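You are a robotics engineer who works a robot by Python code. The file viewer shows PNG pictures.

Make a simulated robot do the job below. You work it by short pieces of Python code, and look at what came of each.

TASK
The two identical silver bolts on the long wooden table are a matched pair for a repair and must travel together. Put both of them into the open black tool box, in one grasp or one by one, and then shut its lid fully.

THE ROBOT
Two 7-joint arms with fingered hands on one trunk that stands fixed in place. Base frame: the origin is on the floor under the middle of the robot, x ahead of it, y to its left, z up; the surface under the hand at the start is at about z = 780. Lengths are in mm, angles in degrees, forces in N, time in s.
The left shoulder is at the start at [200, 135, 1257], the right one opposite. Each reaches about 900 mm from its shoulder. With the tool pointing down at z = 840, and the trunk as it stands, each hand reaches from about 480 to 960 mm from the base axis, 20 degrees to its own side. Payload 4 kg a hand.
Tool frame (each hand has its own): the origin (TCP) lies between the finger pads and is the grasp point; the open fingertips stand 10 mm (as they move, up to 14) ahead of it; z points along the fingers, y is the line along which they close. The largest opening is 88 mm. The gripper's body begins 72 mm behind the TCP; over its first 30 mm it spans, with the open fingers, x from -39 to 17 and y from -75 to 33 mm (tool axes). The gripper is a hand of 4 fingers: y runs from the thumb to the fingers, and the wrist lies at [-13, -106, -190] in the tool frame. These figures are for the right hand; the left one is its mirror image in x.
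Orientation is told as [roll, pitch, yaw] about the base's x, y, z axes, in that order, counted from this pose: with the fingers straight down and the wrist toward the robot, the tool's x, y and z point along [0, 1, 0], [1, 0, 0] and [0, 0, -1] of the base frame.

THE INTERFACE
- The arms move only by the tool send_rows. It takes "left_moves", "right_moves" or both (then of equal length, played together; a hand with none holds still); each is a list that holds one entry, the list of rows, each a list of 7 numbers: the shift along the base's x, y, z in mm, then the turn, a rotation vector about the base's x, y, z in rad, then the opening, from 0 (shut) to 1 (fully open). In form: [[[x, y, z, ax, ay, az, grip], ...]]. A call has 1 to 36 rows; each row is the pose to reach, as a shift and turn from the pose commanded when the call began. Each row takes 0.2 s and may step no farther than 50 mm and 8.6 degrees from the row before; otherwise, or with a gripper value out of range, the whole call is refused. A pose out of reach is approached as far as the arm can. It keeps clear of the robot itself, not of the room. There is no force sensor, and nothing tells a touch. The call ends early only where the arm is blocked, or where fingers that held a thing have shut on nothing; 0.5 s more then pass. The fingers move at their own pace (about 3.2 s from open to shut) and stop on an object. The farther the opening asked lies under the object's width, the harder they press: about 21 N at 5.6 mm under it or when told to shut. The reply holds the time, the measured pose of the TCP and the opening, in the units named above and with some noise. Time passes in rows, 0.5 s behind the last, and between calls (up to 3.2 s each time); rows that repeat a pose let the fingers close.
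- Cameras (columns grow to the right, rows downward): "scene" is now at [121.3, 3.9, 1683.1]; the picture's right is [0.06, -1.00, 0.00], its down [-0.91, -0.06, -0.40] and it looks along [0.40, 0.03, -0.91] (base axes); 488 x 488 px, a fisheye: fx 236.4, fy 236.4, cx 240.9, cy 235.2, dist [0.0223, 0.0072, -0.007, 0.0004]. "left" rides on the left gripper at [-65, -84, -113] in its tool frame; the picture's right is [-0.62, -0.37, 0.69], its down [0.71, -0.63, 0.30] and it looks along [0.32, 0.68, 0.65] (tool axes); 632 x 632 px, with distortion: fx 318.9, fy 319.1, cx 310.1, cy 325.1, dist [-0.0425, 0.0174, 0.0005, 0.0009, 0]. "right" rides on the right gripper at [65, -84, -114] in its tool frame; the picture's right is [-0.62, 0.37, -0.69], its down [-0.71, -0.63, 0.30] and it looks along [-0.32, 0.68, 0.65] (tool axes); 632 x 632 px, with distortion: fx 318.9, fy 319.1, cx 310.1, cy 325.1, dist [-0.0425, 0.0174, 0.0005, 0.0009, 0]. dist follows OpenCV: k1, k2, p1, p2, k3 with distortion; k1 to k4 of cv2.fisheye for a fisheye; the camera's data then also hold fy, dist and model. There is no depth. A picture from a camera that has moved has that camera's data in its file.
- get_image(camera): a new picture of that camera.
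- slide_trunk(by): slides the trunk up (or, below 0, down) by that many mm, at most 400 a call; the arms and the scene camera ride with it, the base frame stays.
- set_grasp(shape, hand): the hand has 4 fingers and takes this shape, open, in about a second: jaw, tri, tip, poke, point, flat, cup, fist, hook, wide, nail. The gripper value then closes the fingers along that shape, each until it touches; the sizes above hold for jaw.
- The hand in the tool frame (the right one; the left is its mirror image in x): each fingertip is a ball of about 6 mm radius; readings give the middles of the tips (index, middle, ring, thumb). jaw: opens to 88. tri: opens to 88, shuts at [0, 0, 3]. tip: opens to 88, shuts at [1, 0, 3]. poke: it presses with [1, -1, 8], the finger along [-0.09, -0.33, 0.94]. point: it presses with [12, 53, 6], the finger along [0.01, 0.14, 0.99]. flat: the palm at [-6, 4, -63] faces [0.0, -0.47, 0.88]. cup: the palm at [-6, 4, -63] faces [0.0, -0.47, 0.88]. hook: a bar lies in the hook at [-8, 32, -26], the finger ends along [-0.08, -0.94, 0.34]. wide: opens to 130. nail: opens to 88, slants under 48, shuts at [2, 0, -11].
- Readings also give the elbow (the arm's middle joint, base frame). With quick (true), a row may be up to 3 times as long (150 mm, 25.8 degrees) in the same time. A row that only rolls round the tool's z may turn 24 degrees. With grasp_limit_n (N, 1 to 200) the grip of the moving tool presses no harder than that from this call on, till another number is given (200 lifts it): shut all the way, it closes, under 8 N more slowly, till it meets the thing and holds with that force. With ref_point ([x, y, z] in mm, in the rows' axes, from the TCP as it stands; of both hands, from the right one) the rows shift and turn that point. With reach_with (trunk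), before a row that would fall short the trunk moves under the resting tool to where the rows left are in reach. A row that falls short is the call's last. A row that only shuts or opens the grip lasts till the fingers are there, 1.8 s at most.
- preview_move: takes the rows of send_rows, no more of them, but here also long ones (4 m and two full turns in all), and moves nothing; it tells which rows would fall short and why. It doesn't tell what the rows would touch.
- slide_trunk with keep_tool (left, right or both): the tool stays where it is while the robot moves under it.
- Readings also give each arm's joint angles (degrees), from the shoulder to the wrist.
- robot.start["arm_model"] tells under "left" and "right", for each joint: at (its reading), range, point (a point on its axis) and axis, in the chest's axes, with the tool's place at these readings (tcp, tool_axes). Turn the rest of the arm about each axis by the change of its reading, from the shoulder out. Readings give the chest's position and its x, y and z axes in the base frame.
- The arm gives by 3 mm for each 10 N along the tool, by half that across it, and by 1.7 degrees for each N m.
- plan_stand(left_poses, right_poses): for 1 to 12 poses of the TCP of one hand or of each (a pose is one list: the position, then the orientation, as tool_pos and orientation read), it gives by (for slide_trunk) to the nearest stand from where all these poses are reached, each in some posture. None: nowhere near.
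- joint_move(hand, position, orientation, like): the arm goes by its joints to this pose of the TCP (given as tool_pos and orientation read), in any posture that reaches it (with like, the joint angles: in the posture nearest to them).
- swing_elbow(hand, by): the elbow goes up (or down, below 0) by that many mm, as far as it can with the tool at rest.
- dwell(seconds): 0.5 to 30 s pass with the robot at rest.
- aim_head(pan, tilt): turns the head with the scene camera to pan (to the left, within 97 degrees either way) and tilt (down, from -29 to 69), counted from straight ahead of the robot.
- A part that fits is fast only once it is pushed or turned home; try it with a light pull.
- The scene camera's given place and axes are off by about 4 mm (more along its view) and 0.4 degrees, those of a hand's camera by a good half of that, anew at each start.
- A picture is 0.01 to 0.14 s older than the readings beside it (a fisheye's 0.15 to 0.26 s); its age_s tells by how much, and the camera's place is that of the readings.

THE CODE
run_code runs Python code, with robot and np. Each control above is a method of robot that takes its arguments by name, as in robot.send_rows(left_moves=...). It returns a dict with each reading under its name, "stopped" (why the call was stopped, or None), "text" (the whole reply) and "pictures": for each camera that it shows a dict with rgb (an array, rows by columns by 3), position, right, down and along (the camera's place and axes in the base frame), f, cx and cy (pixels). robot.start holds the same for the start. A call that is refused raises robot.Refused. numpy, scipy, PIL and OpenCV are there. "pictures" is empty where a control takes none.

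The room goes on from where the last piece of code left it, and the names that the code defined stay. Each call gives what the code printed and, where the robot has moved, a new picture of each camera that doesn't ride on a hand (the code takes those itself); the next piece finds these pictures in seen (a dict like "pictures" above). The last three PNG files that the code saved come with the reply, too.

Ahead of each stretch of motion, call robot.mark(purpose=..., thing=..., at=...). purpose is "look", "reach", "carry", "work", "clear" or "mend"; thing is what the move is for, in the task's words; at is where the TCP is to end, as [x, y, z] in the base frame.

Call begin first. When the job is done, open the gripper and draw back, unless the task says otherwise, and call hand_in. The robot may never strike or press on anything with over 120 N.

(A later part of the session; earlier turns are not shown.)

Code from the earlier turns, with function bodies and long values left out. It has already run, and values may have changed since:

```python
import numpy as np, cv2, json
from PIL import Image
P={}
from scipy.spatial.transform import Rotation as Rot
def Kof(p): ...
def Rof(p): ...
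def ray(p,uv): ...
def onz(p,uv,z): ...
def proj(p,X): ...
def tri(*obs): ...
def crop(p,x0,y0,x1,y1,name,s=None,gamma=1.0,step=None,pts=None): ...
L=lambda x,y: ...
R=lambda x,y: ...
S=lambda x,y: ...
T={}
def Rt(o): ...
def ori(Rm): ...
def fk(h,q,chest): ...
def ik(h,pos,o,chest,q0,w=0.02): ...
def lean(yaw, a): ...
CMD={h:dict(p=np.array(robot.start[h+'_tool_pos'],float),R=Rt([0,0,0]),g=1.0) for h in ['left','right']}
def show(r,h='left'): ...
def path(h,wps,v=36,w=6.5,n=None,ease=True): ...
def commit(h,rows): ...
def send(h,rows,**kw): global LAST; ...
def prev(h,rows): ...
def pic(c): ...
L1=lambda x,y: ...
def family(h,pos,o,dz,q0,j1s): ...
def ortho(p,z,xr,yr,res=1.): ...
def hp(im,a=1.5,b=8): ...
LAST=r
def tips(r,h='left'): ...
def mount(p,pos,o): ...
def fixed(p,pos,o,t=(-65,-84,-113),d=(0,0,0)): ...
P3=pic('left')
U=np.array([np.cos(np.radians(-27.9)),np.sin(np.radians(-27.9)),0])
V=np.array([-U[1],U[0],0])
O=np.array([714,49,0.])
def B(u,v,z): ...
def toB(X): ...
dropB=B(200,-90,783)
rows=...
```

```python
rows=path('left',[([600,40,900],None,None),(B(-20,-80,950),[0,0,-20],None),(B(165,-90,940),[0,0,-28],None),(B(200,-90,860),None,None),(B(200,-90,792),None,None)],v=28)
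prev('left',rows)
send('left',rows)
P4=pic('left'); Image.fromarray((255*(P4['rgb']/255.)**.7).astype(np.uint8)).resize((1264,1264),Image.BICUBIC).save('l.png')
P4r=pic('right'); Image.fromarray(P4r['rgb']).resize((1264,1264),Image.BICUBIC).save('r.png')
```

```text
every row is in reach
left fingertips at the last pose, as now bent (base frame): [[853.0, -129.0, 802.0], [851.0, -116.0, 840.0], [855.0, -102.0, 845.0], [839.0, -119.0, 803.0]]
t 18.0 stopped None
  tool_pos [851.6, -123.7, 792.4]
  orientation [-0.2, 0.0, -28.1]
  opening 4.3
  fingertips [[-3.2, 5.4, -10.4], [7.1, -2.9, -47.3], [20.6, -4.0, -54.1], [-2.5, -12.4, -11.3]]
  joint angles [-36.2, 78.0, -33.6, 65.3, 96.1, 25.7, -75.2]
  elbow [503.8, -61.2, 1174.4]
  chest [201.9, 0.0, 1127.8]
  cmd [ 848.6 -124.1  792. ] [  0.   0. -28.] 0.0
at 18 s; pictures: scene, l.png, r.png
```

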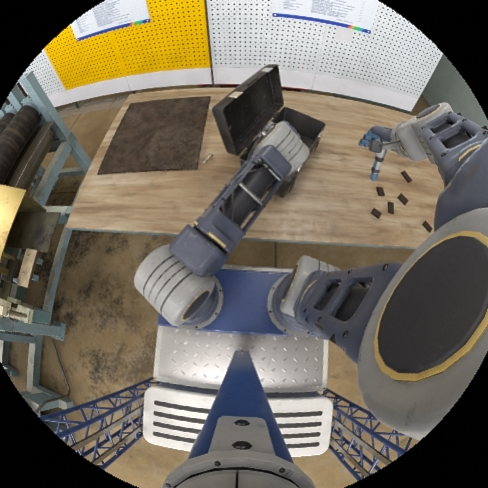

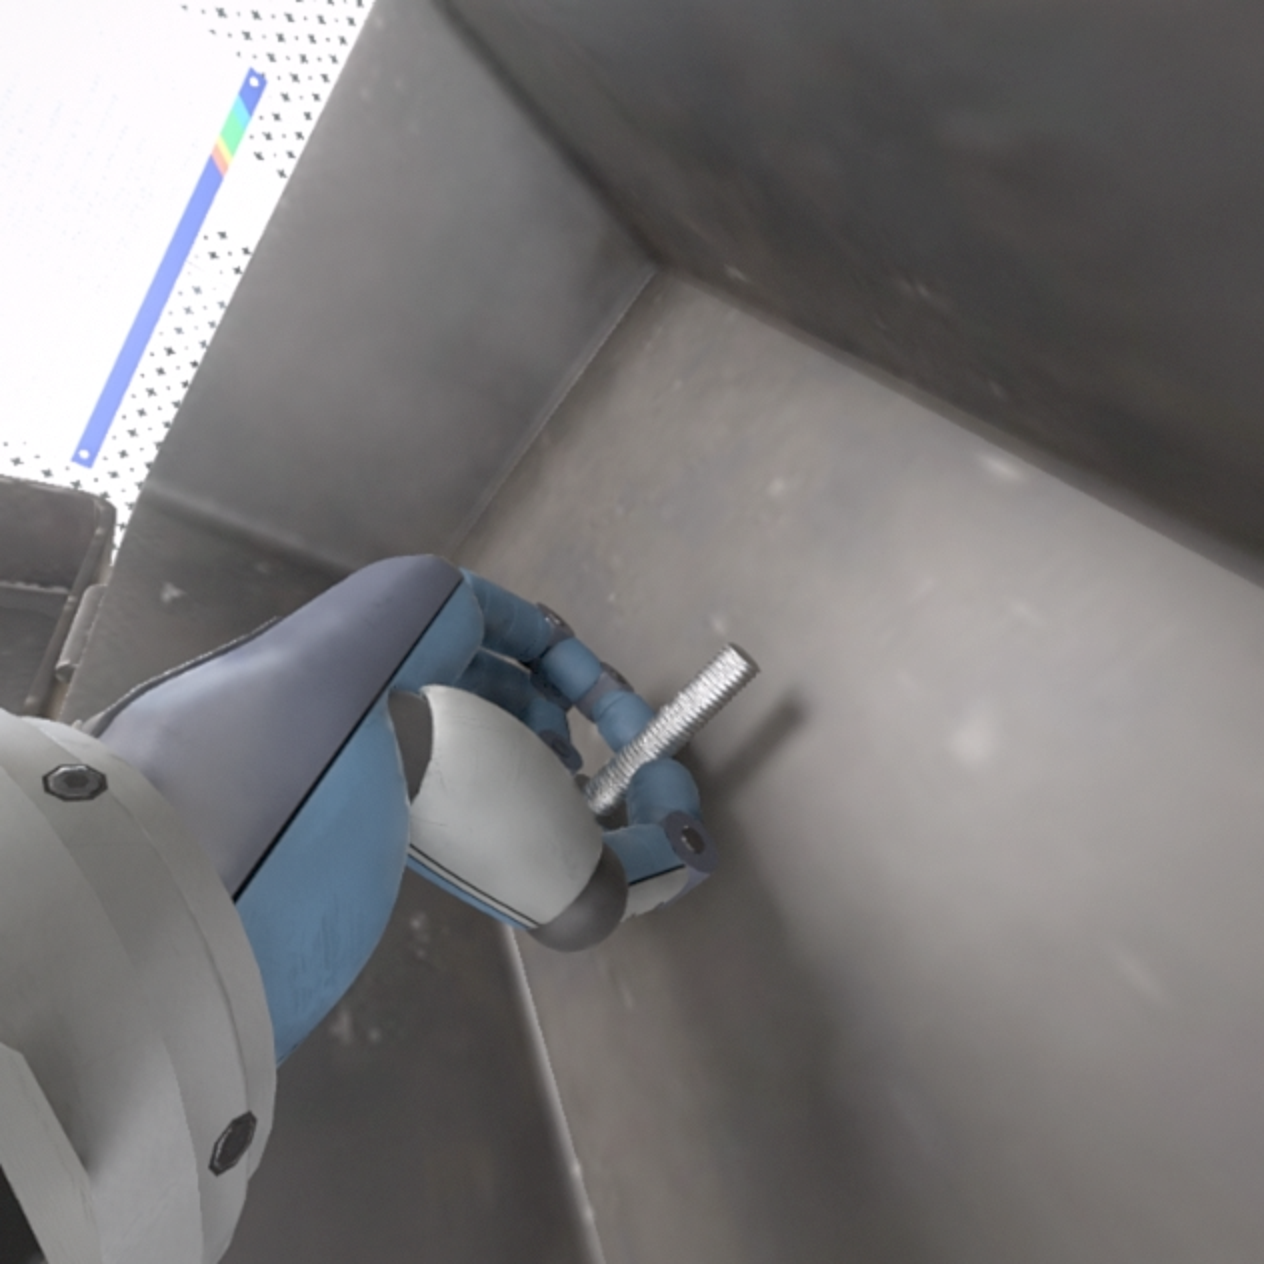

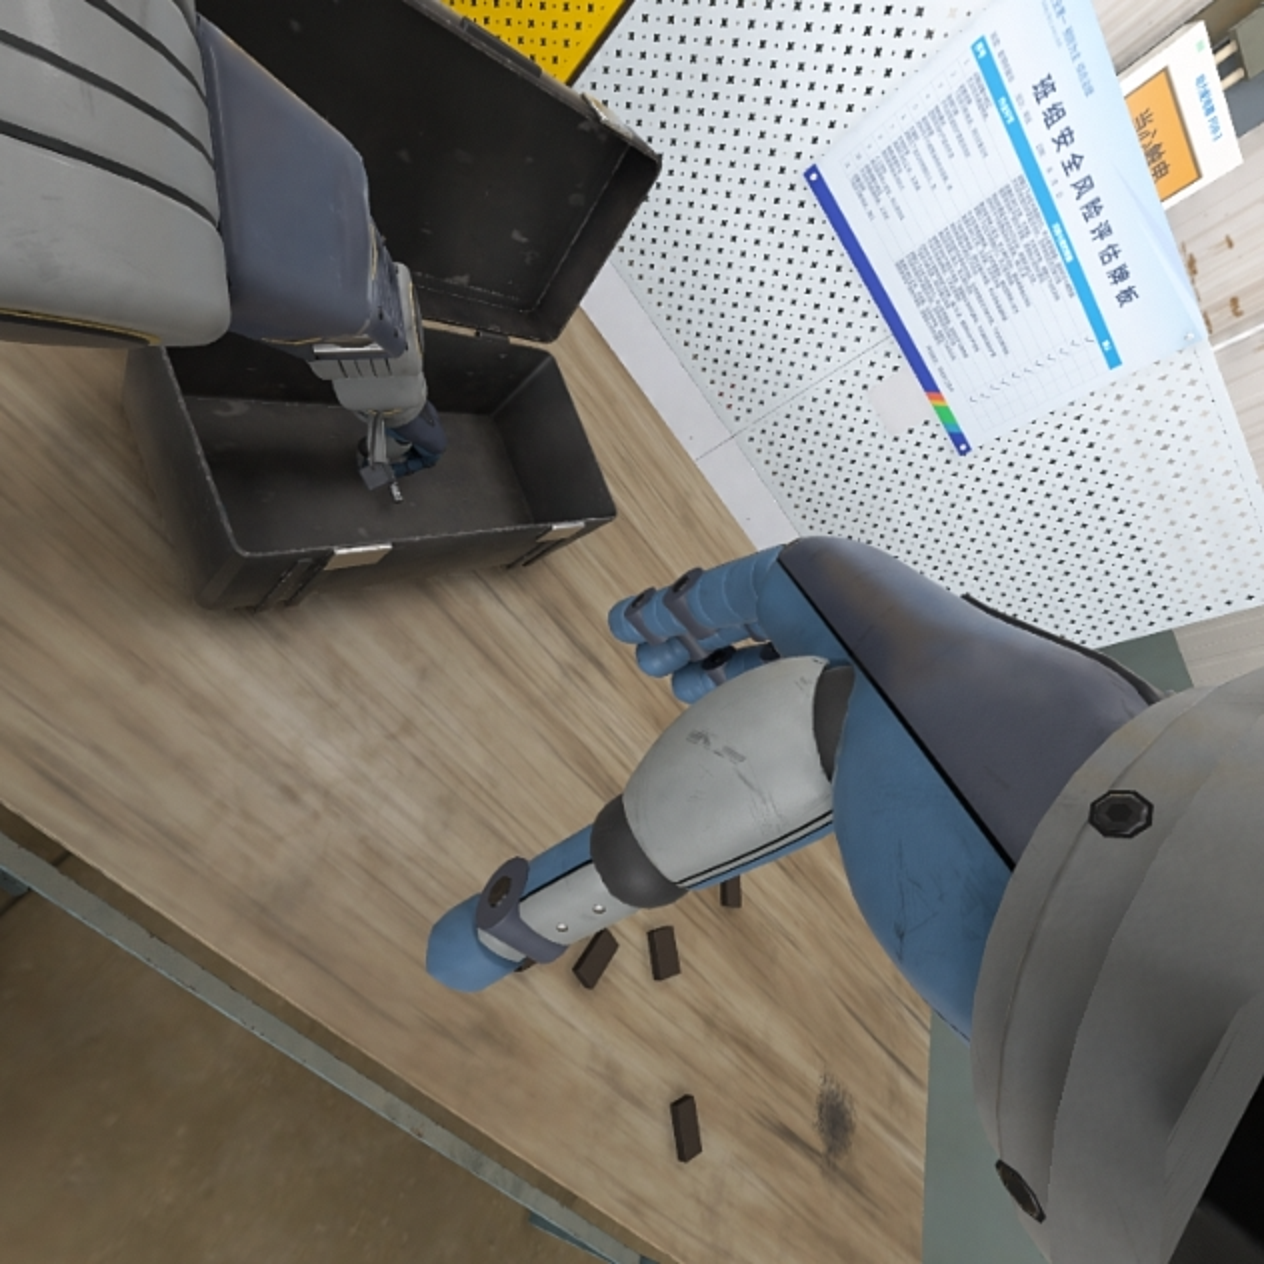

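```python
send('left',[[0,0,-6,0,0,0,0],[0,0,-10,0,0,0,0],[0,0,-12,0,0,0,0]])
robot.mark(purpose='clear',thing='near silver bolt',at=B(180,-90,935).round().tolist())
send('left',[[0,0,0,0,0,0,.26]])
P5=pic('left'); crop(P5,230,270,470,510,'l.png',s=4,gamma=.7)
HZ=902.;HV=4.
def lidpt(u,r,t,ang):
    a=np.radians(ang); return B(u,HV-r*np.cos(a)+t*np.sin(a),HZ+r*np.sin(a)+t*np.cos(a))
def tolid(X,ang):
    a=np.radians(ang);X=np.atleast_2d(X)-O;u=X@U;v=X@V-HV;z=X[:,2]-HZ
    return np.c_[u,-v*np.cos(a)+z*np.sin(a),v*np.sin(a)+z*np.cos(a)]
def sdbox(X,lo,hi):
    d=np.maximum(np.array(lo)-X,X-np.array(hi));return np.linalg.norm(np.maximum(d,0),axis=1)+np.minimum(d.max(1),0)
def dlid(X,ang=107): return sdbox(tolid(X,ang),[-3,0,0],[400,208,54])
def dbox(X):
    b=toB(np.atleast_2d(X))
    return np.min([sdbox(b,lo,hi) for lo,hi in [([-3,-204,780],[6,0,902]),([388,-204,780],[398,0,902]),([0,-8,780],[398,0,902]),([0,-206,780],[398,-194,902])]],axis=0)
HS=np.array([[0,17,-11,7],[0,-17,-11,7],[0,35,-25,9],[0,-35,-20,10],[0,36,-50,12],[25,30,-55,14],[0,10,-85,22],[20,10,-85,20],[0,-40,-70,20],[10,-35,-105,32],[13,-65,-135,48],[13,-106,-190,60],[-65,-84,-113,22]],float)
def clear(h,rows,ang=107):
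    c=CMD[h];q=np.array(LAST[h+'_joint angles']);ch=np.array(LAST['chest position'])
    for r in rows:
        Rm=Rot.from_rotvec(r[3:6]).as_matrix()@c['R'];p=c['p']+r[:3]
        X=p+(HS[:,:3]*[1 if h=='left' else -1,1,1])@Rm.T
        q,e=ik(h,p,ori(Rm),ch,q);ps=fk(h,q,ch)[2];F=np.linspace(ps[3],ps[5],8)
        print(toB(p),'lid',(dlid(X,ang)-HS[:,3]).min().round(),'box',(dbox(X)-HS[:,3]).min().round(),'arm',(dlid(F,ang)-60).min().round(),q.round(),round(e,1))
oA=[8,0,-112]
rows=path('left',[(B(198,-90,850),None,None),(B(130,-85,940),[0,0,-32],None),(B(-40,-50,950),[2,0,-58],None),(B(-95,60,930),[5,0,-85],None),(B(-70,175,885),[8,0,-106],None),(B(0,180,835),oA,None)],v=36)
print(len(rows));clear('left',rows);prev('left',rows)
```

```text
t 18.8 stopped None
  tool_pos [851.1, -123.9, 781.1]
  orientation [-0.3, 0.0, -28.1]
  opening 4.7
  fingertips [[-3.9, 6.0, -10.8], [7.1, -2.9, -47.3], [20.6, -4.0, -54.1], [-2.0, -12.0, -10.5]]
  joint angles [-36.5, 79.9, -34.7, 64.2, 98.4, 26.1, -75.9]
  elbow [503.1, -62.3, 1165.5]
  chest [200.3, 0.1, 1127.6]
  cmd [ 848.6 -124.1  780. ] [  0.   0. -28.] 0.0
t 20.1 stopped None
  tool_pos [850.1, -124.4, 780.2]
  orientation [-0.2, 0.0, -28.1]
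  opening 23.3
  fingertips [[-2.2, 17.4, -11.6], [8.0, -2.8, -40.2], [21.0, -5.8, -46.2], [-1.7, -18.4, -10.9]]
  joint angles [-36.5, 79.9, -34.6, 64.4, 98.6, 26.1, -76.1]
  elbow [503.1, -62.3, 1165.5]
  chest [200.3, 0.1, 1127.6]
  cmd [ 848.6 -124.1  780. ] [  0.   0. -28.] 0.26
l.png origin 230 270 scale 4
22
[199.9 -90.  797. ] lid 38.0 box 18.0 arm 42.0 [-37.  78. -36.  65.  97.  27. -74.] 0.0
[199.1 -90.  827.6] lid 47.0 box 33.0 arm 51.0 [-38.  75. -37.  68.  94.  28. -72.] 0.0
[196.3 -89.9 860.8] lid 56.0 box 45.0 arm 61.0 [-40.  71. -39.  71.  91.  30. -70.] 0.0
[180.  -89.1 896.7] lid 65.0 box 61.0 arm 69.0 [-41.  65. -40.  77.  91.  31. -73.] 0.0
[153.8 -87.3 927.3] lid 71.0 box 79.0 arm 74.0 [-42.  59. -40.  85.  92.  33. -79.] 0.0
[126.3 -84.6 940.6] lid 70.0 box 83.0 arm 72.0 [-43.  55. -40.  92.  95.  34. -86.] 0.0
[ 91.8 -82.8 944.1] lid 66.0 box 70.0 arm 66.0 [-43.  51. -40. 100.  99.  36. -97.] 0.0
[ 49.9 -80.6 946.8] lid 61.0 box 55.0 arm 66.0 [ -43.   47.  -41.  108.  102.   40. -110.] 0.0
[  8.4 -75.4 948.7] lid 62.0 box 51.0 arm 75.0 [ -42.   44.  -42.  115.  103.   45. -121.] 0.0
[-24.9 -64.3 949.8] lid 66.0 box 52.0 arm 83.0 [ -40.   42.  -43.  120.  100.   50. -130.] 0.0
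[-42.8 -44.7 949.9] lid 59.0 box 57.0 arm 82.0 [ -36.   42.  -44.  120.   96.   55. -135.] 0.0
[-55.7 -19.8 947.7] lid 41.0 box 62.0 arm 80.0 [ -32.   44.  -44.  118.   91.   60. -140.] 0.0
[-69.2   6.9 943.1] lid 29.0 box 68.0 arm 86.0 [ -27.   46.  -45.  115.   87.   65. -146.] 0.0
[-82.6  34.  937. ] lid 31.0 box 75.0 arm 93.0 [ -22.   48.  -44.  112.   82.   70. -152.] 0.0
[-94.8  59.7 930.1] lid 45.0 box 87.0 arm 100.0 [ -18.   51.  -44.  108.   78.   74. -157.] 0.0
[-100.3   92.1  921.1] lid 53.0 box 103.0 arm 107.0 [ -13.   55.  -44.  102.   74.   78. -162.] 0.0
[-95.  131.6 908.6] lid 57.0 box 123.0 arm 109.0 [  -7.   60.  -43.   91.   71.   83. -165.] 0.0
[-81.  164.5 893.9] lid 68.0 box 141.0 arm 104.0 [  -3.   66.  -42.   79.   69.   86. -165.] 0.0
[-60.4 179.3 877.7] lid 72.0 box 144.0 arm 92.0 [  -0.   71.  -41.   69.   69.   89. -163.] 0.0
[-33.7 184.4 857.8] lid 75.0 box 139.0 arm 73.0 [   1.   76.  -39.   58.   69.   90. -159.] 0.0
[-10.9 182.5 842.1] lid 73.0 box 134.0 arm 60.0 [   2.   81.  -38.   49.   69.   91. -155.] 0.0
[  0. 180. 835.] lid 72.0 box 132.0 arm 55.0 [   3.   83.  -38.   44.   70.   91. -153.] 0.0
every row is in reach
left fingertips at the last pose, as now bent (base frame): [[789.0, 194.0, 846.0], [802.0, 211.0, 876.0], [815.0, 209.0, 885.0], [803.0, 227.0, 846.0]]
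at 20 s; pictures: scene, l.png
```

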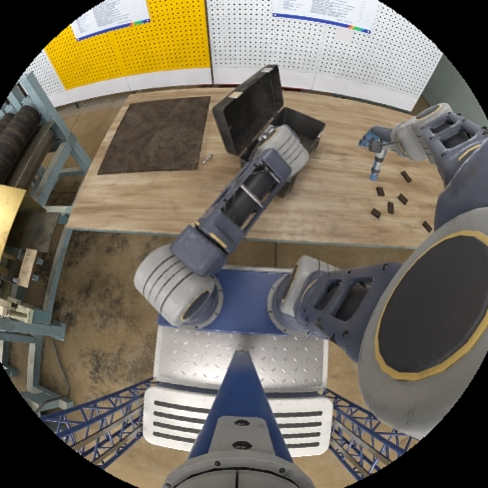

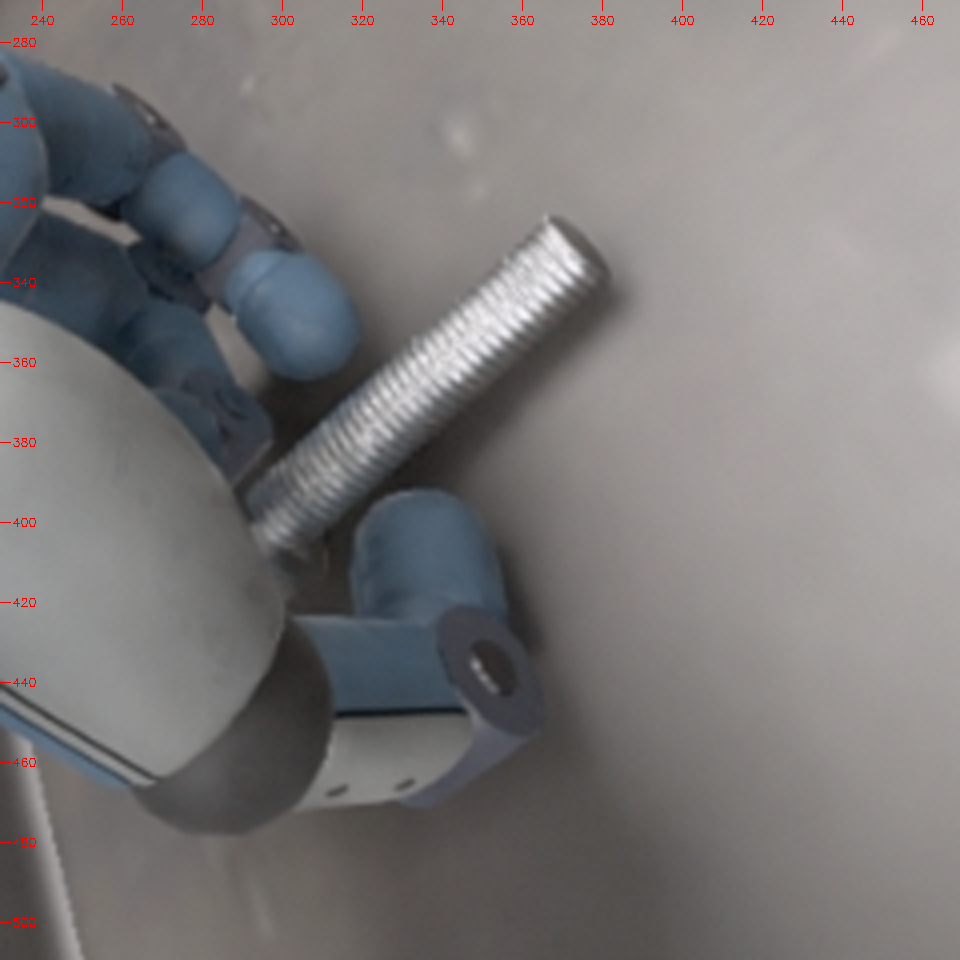

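```python
robot.mark(purpose='reach',thing='second silver bolt',at=[812,196,775])
rows=path('left',[(B(198,-90,850),None,None),(B(130,-85,940),[0,0,-32],None),(B(-50,-50,950),[2,0,-56],None),(B(-100,60,930),[4,0,-80],None),(B(-70,175,885),[6,0,-103],None),(B(0,180,835),oA,None)],v=36)
prev('left',rows)
send('left',rows)
P6=pic('left'); R6=LAST; Image.fromarray((255*(P6['rgb']/255.)**.8).astype(np.uint8)).resize((1264,1264),Image.BICUBIC).save('l.png')
P6r=pic('right'); Image.fromarray(P6r['rgb']).resize((1264,1264),Image.BICUBIC).save('r.png')
print(mount(P6,LAST['left_tool_pos'],LAST['left_orientation']))
```

```text
every row is in reach
left fingertips at the last pose, as now bent (base frame): [[789.0, 194.0, 846.0], [802.0, 211.0, 876.0], [815.0, 209.0, 885.0], [803.0, 227.0, 846.0]]
t 24.9 stopped None
  tool_pos [797.4, 211.1, 834.4]
  orientation [7.8, 0.2, -111.8]
  opening 23.2
  fingertips [[-2.2, 17.4, -11.6], [8.0, -2.8, -40.2], [21.0, -5.8, -46.2], [-1.7, -18.4, -10.9]]
  joint angles [3.7, 81.6, -35.4, 45.0, 66.8, 89.7, -152.6]
  elbow [557.9, 182.1, 1149.0]
  chest [202.0, -0.3, 1127.7]
  cmd [798.2 208.1 835. ] [   8.    0. -112.] 0.26
(array([ -64.2,  -83.3, -112.9]), array([[-0.6199, -0.3697,  0.6922],
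       [ 0.7153, -0.629 ,  0.3044],
       [ 0.323 ,  0.6838,  0.6542]]))
at 25 s; pictures: scene, l.png, r.png
```

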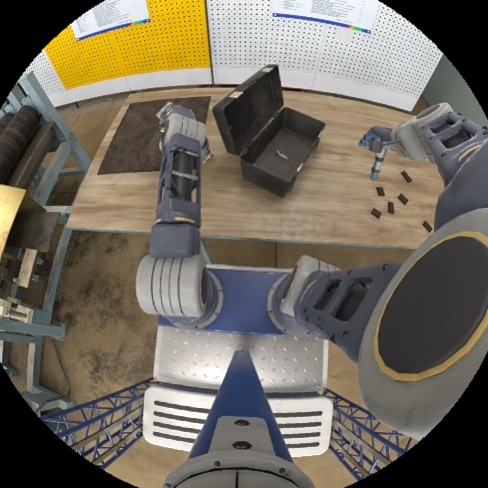

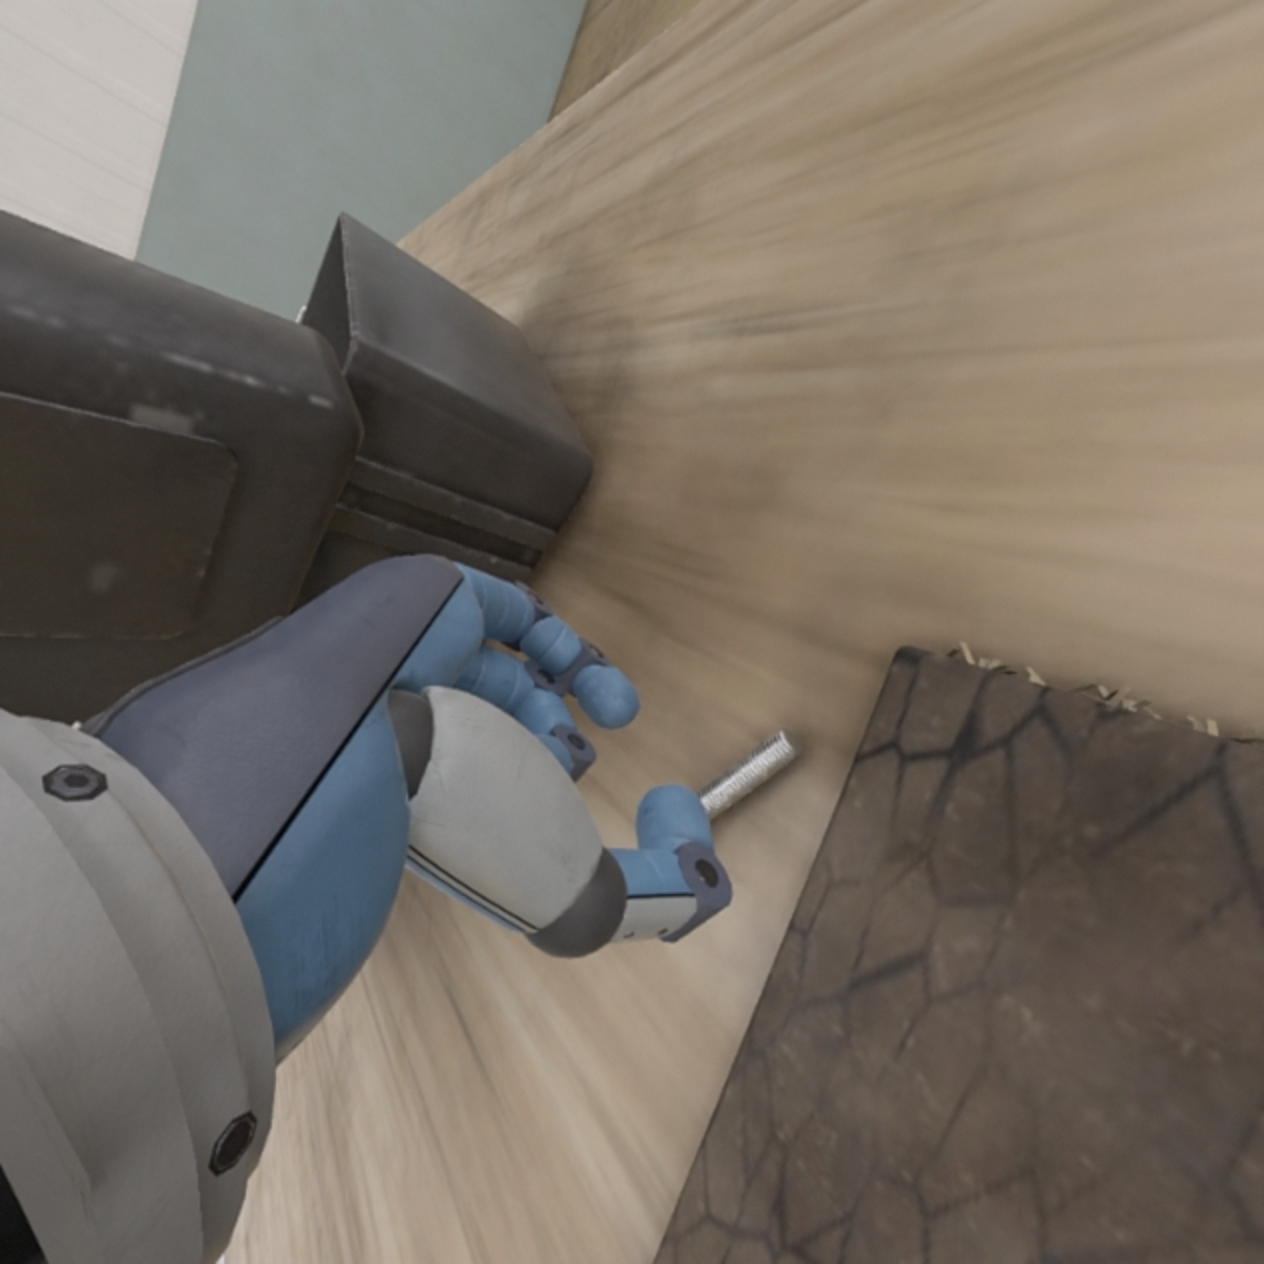

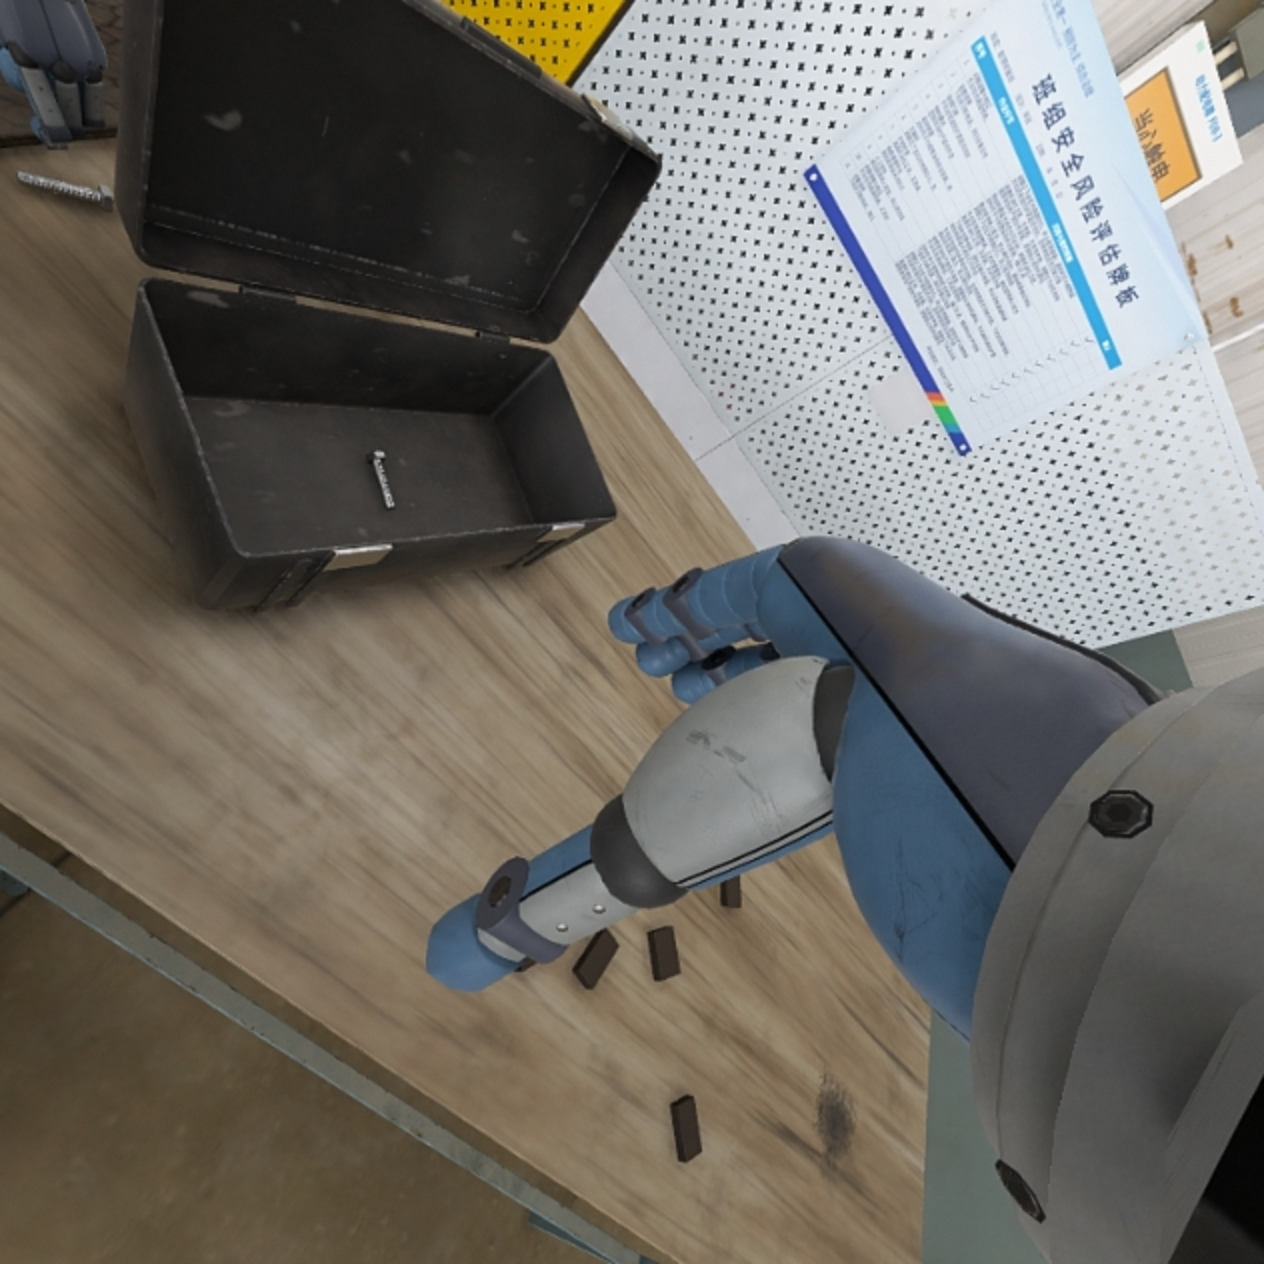

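```python
def Q(p,r): return fixed(p,r['left_tool_pos'],r['left_orientation'],d=(-3.5,-.5,0))
Q6=Q(P6,R6)
a=onz(Q6,(789/2-.5,743/2-.5),784.5);b=onz(Q6,(707/2-.5,806/2-.5),786.5)
print(a,b,np.degrees(np.arctan2(*(b-a)[[1,0]])))
dA=(b-a)/np.linalg.norm(b-a);gA=a+33*dA;print('grasp',gA)
print('right cam',onz(P6r,(18/2-.5,177/2-.5),784.5),onz(P6r,(107/2-.5,198/2-.5),787.5))
for z in [780,785,790]:
    print(z,[onz(Q6,(x/2,y/2),z).round(1) for x,y in [(897,650),(800,890),(655,1262)]])
print(tri((Q6,(897/2,648/2)),(P['left'],(468.5,358.5))))
# thumb joint in tool frame
Qt=fixed(P6,[0,0,0],R6['left_orientation'],d=(-3.5,-.5,0));Rm=Rt(R6['left_orientation'])
for uv in [(353,436),(365,447),(335,470)]:
    o,d=ray(Qt,uv);o=Rm.T@o;d=Rm.T@d
    print(uv,[(o+d*(x-o[0])/d[0]).round(1) for x in [-9,-6,0,5]])
crop(P6,320,300,560,480,'l.png',s=5)
crop(P6r,0,0,100,130,'r.png',s=8,gamma=.7)
```

```text
[786.74753811 204.94422633 784.5       ] [817.28797291 186.95410814 786.5       ] -30.50059510549908
grasp [815.13597089 188.22176431 786.35907195]
right cam [784.69243617 206.7996816  784.5       ] [832.97897759 180.88666105 787.5       ]
780 [array([751. , 222.7, 780. ]), array([823. , 224.4, 780. ]), array([948.5, 230.2, 780. ])]
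785 [array([751.1, 225.6, 785. ]), array([820.9, 227.3, 785. ]), array([942.5, 232.9, 785. ])]
790 [array([751.2, 228.5, 790. ]), array([818.8, 230.2, 790. ]), array([936.5, 235.6, 790. ])]
(array([748. , 232.7, 793.2]), [3.6, 3.6])
(353, 436) [array([ -9. , -36.5, -20.9]), array([ -6. , -34. , -15.7]), array([  0. , -28.9,  -5.2]), array([  5. , -24.6,   3.5])]
(365, 447) [array([ -9. , -40.6, -17.2]), array([ -6. , -38.3, -11.7]), array([  0. , -33.7,  -0.8]), array([  5. , -29.9,   8.3])]
(335, 470) [array([ -9. , -49.3, -39.2]), array([ -6. , -47.5, -35. ]), array([ -0. , -43.8, -26.5]), array([  5. , -40.8, -19.5])]
l.png origin 320 300 scale 5
r.png origin 0 0 scale 8
at 25 s; pictures: l.png, r.png
```

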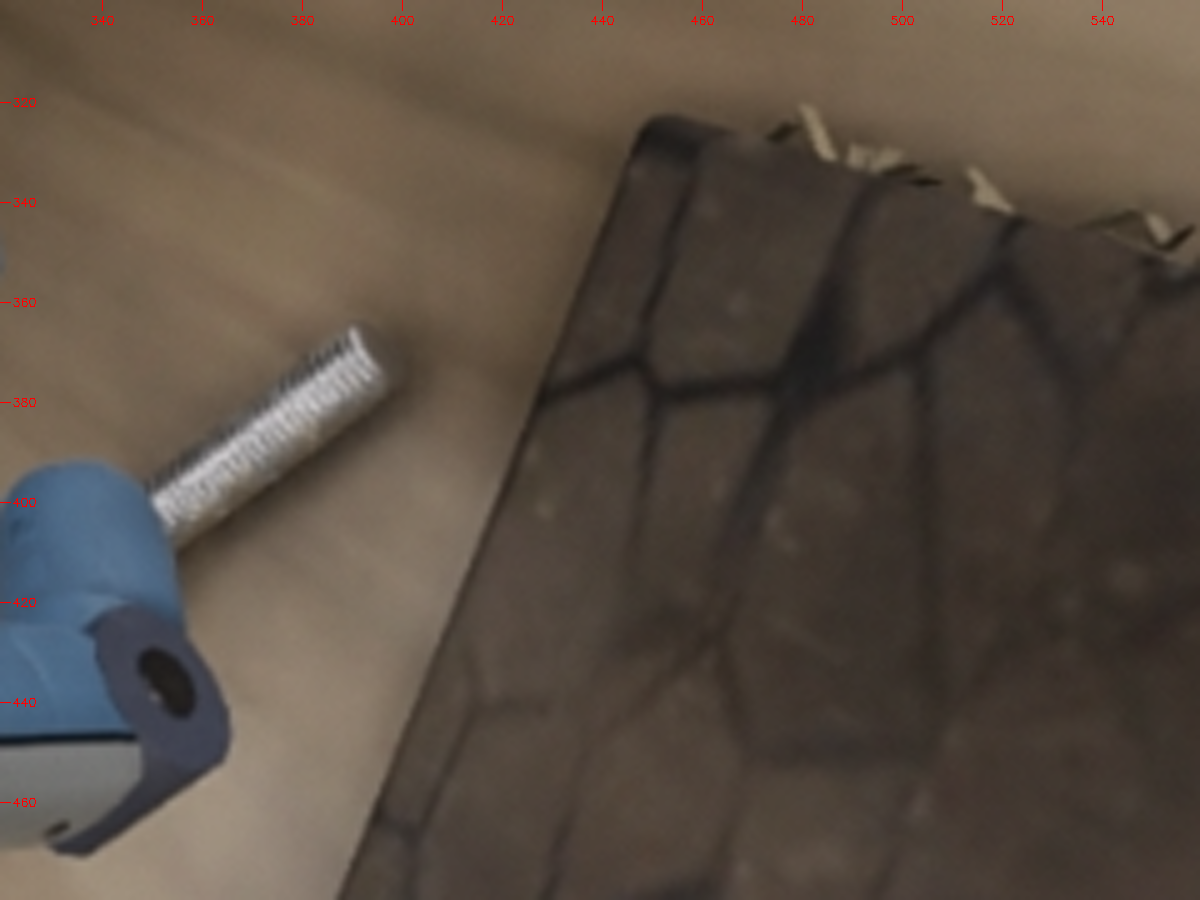

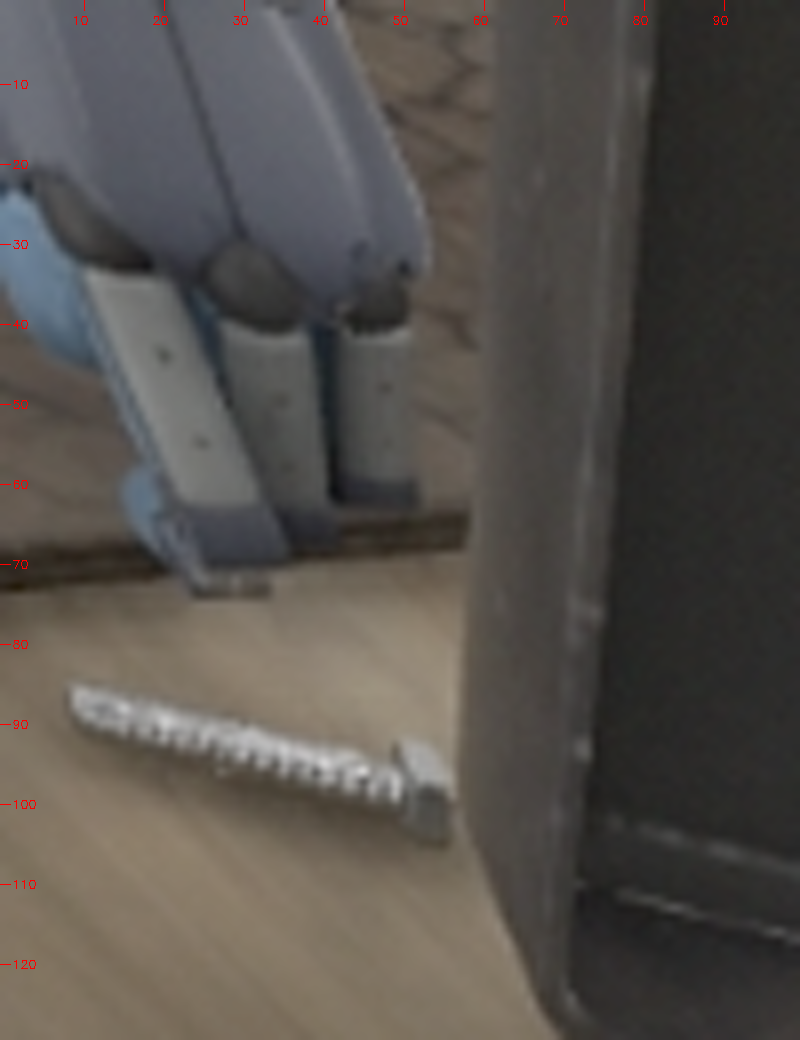

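```python
oA=[7,0,-112.5]
tA=np.array([814,189.5,786.5])-Rt(oA)@np.array([-2,-.5,-11.3]); print(tA)
off=np.array(LAST['left_tool_pos'])-CMD['left']['p']; print(off)
cA=tA-np.array([-.3,2.2,0])
prev('left',path('left',[(cA+[0,0,18],oA,.25),(cA-[0,0,2],None,None)]))
```

```text
[816.91494072 187.75139592 775.52796717]
[-0.82736657  3.02218658 -0.6       ]
every row is in reach
left fingertips at the last pose, as now bent (base frame): [[808.0, 171.0, 784.0], [821.0, 188.0, 814.0], [834.0, 186.0, 823.0], [822.0, 204.0, 784.0]]
at 25 s; pictures: scene
```

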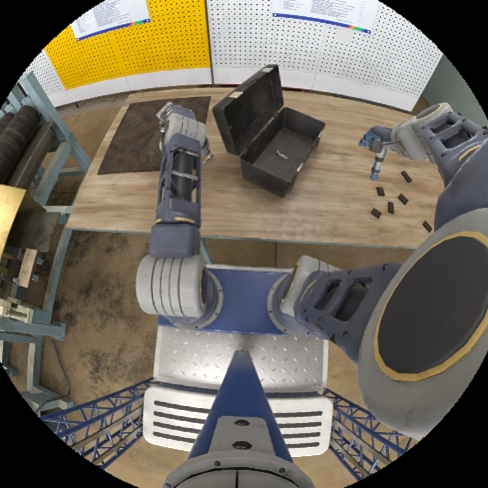

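```python
send('left',path('left',[(cA+[0,0,15],oA,None)],n=4))
P7=pic('left');R7=LAST;print(tips(LAST).round(1));print(mount(P7,LAST['left_tool_pos'],LAST['left_orientation'])[0])
crop(Q(P7,R7),270,310,430,470,'l.png',s=7,pts=[a,b,gA])
P7r=pic('right');crop(P7r,0,0,100,130,'r.png',s=8,gamma=.7)
```

```text
t 26.2 stopped None
  tool_pos [818.9, 187.4, 790.6]
  orientation [7.0, 0.0, -112.4]
  opening 23.2
  fingertips [[-2.2, 17.4, -11.6], [8.0, -2.8, -40.2], [21.0, -5.8, -46.2], [-1.7, -18.4, -10.9]]
  joint angles [7.0, 92.9, -33.4, 24.2, 66.9, 90.5, -142.1]
  elbow [552.9, 198.1, 1078.6]
  chest [201.9, -0.3, 1127.8]
  cmd [817.2 185.6 790.5] [   7.     0.  -112.5] 0.26
[[808.9 172.7 801.8]
 [822.8 188.8 831.5]
 [835.2 187.  839. ]
 [823.1 205.6 801.2]]
[ -65.2  -82.7 -113.5]
l.png origin 270 310 scale 7
r.png origin 0 0 scale 8
at 26 s; pictures: scene, l.png, r.png
```

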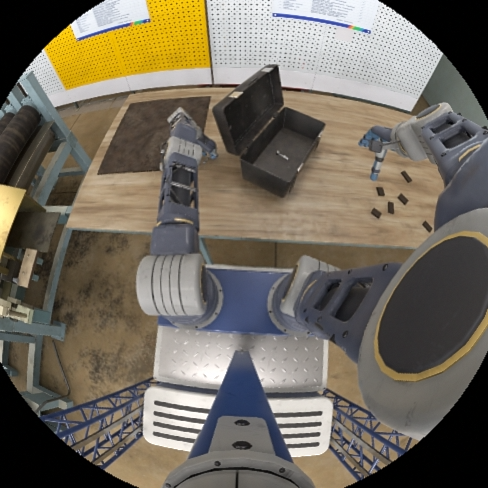

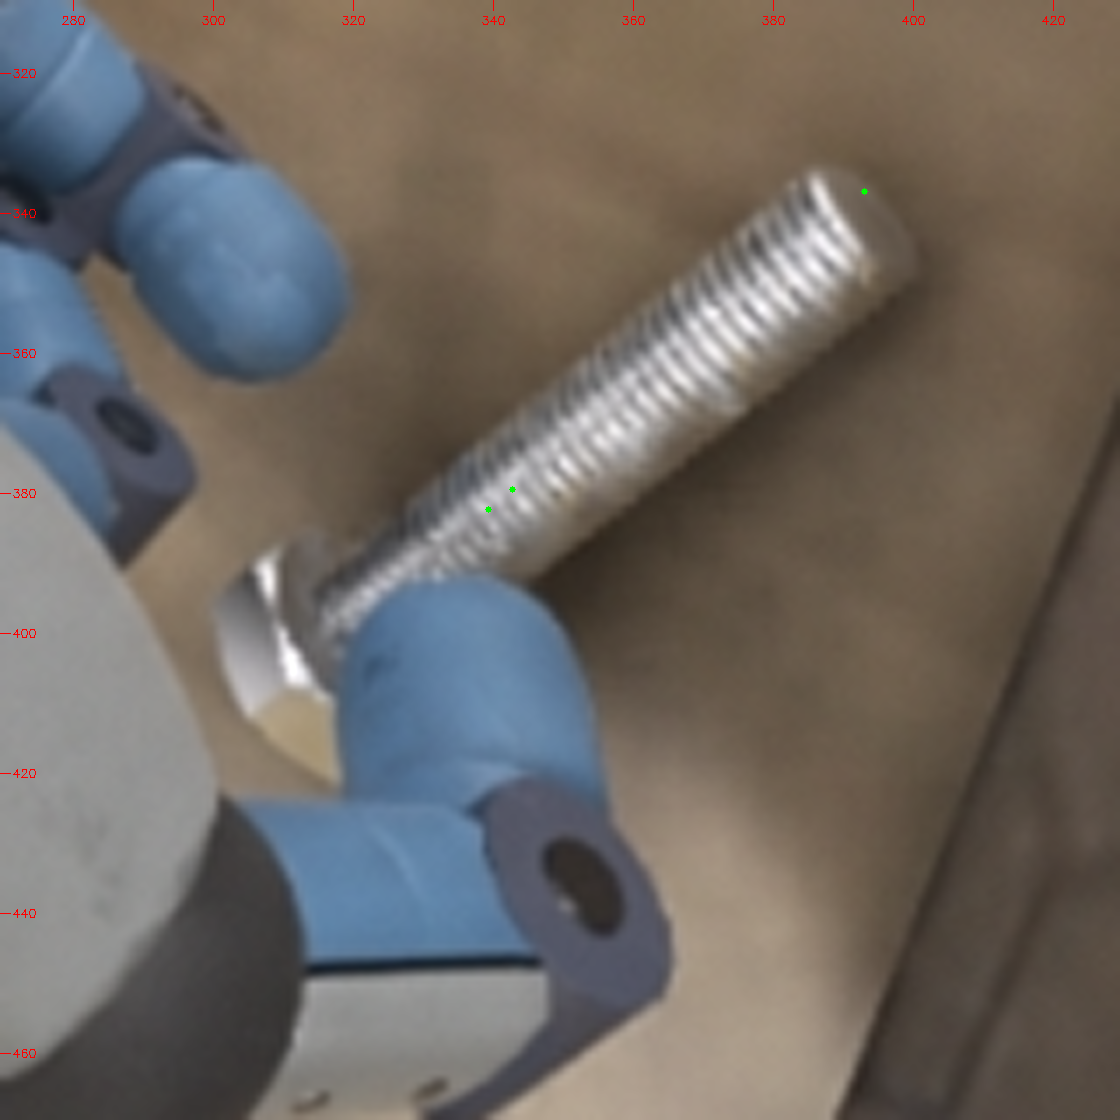

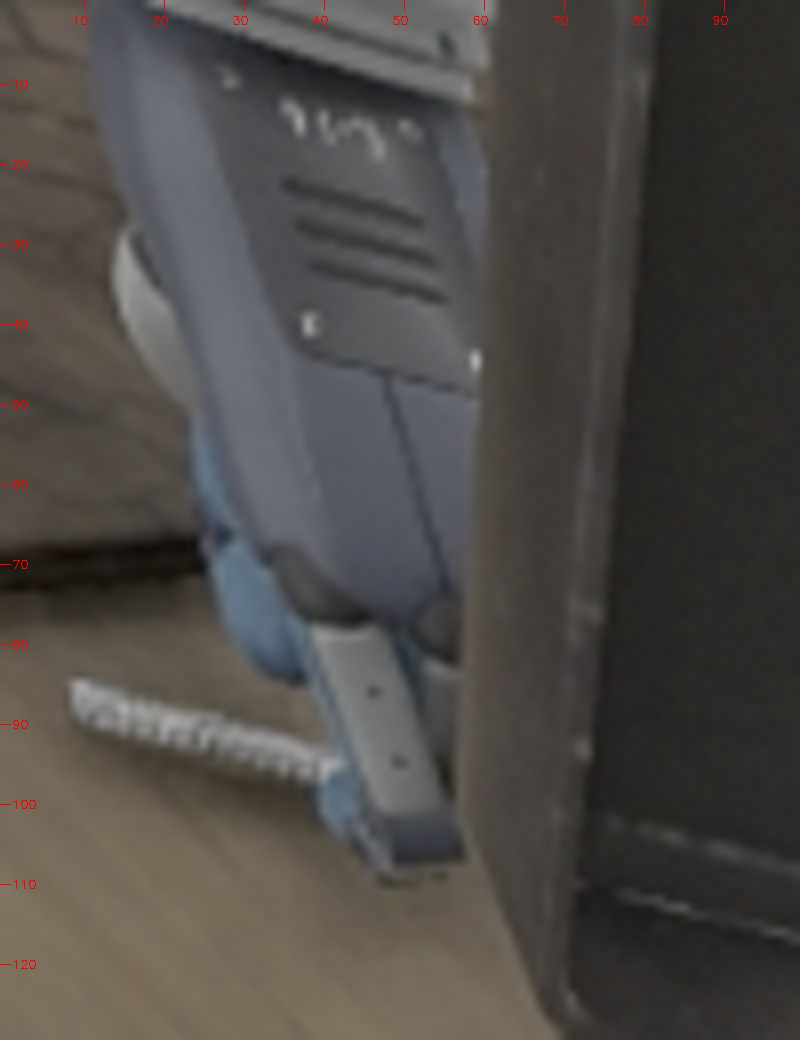

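```python
send('left',[[-.3,0,-8,0,0,0,.26],[-.6,0,-13.5,0,0,0,.26],[-.8,0,-16,0,0,0,.26]])
print(tips(LAST).round(1))
P8=pic('left');crop(P8,270,310,430,470,'l.png',s=7)
```

```text
t 27.2 stopped None
  tool_pos [817.9, 185.1, 775.3]
  orientation [7.1, -0.2, -112.3]
  opening 23.4
  fingertips [[-1.8, 17.2, -11.2], [8.0, -2.8, -40.2], [21.0, -5.8, -46.2], [-1.7, -18.4, -10.9]]
  joint angles [9.0, 98.3, -37.6, 14.6, 71.4, 92.0, -138.3]
  elbow [545.9, 214.9, 1047.2]
  chest [202.1, -0.6, 1128.0]
  cmd [816.4 185.6 774.5] [   7.     0.  -112.5] 0.26
[[808.5 170.4 786.3]
 [821.8 186.7 816.2]
 [834.2 184.9 823.7]
 [822.1 203.3 785.8]]
l.png origin 270 310 scale 7
at 27 s; pictures: scene, l.png
```

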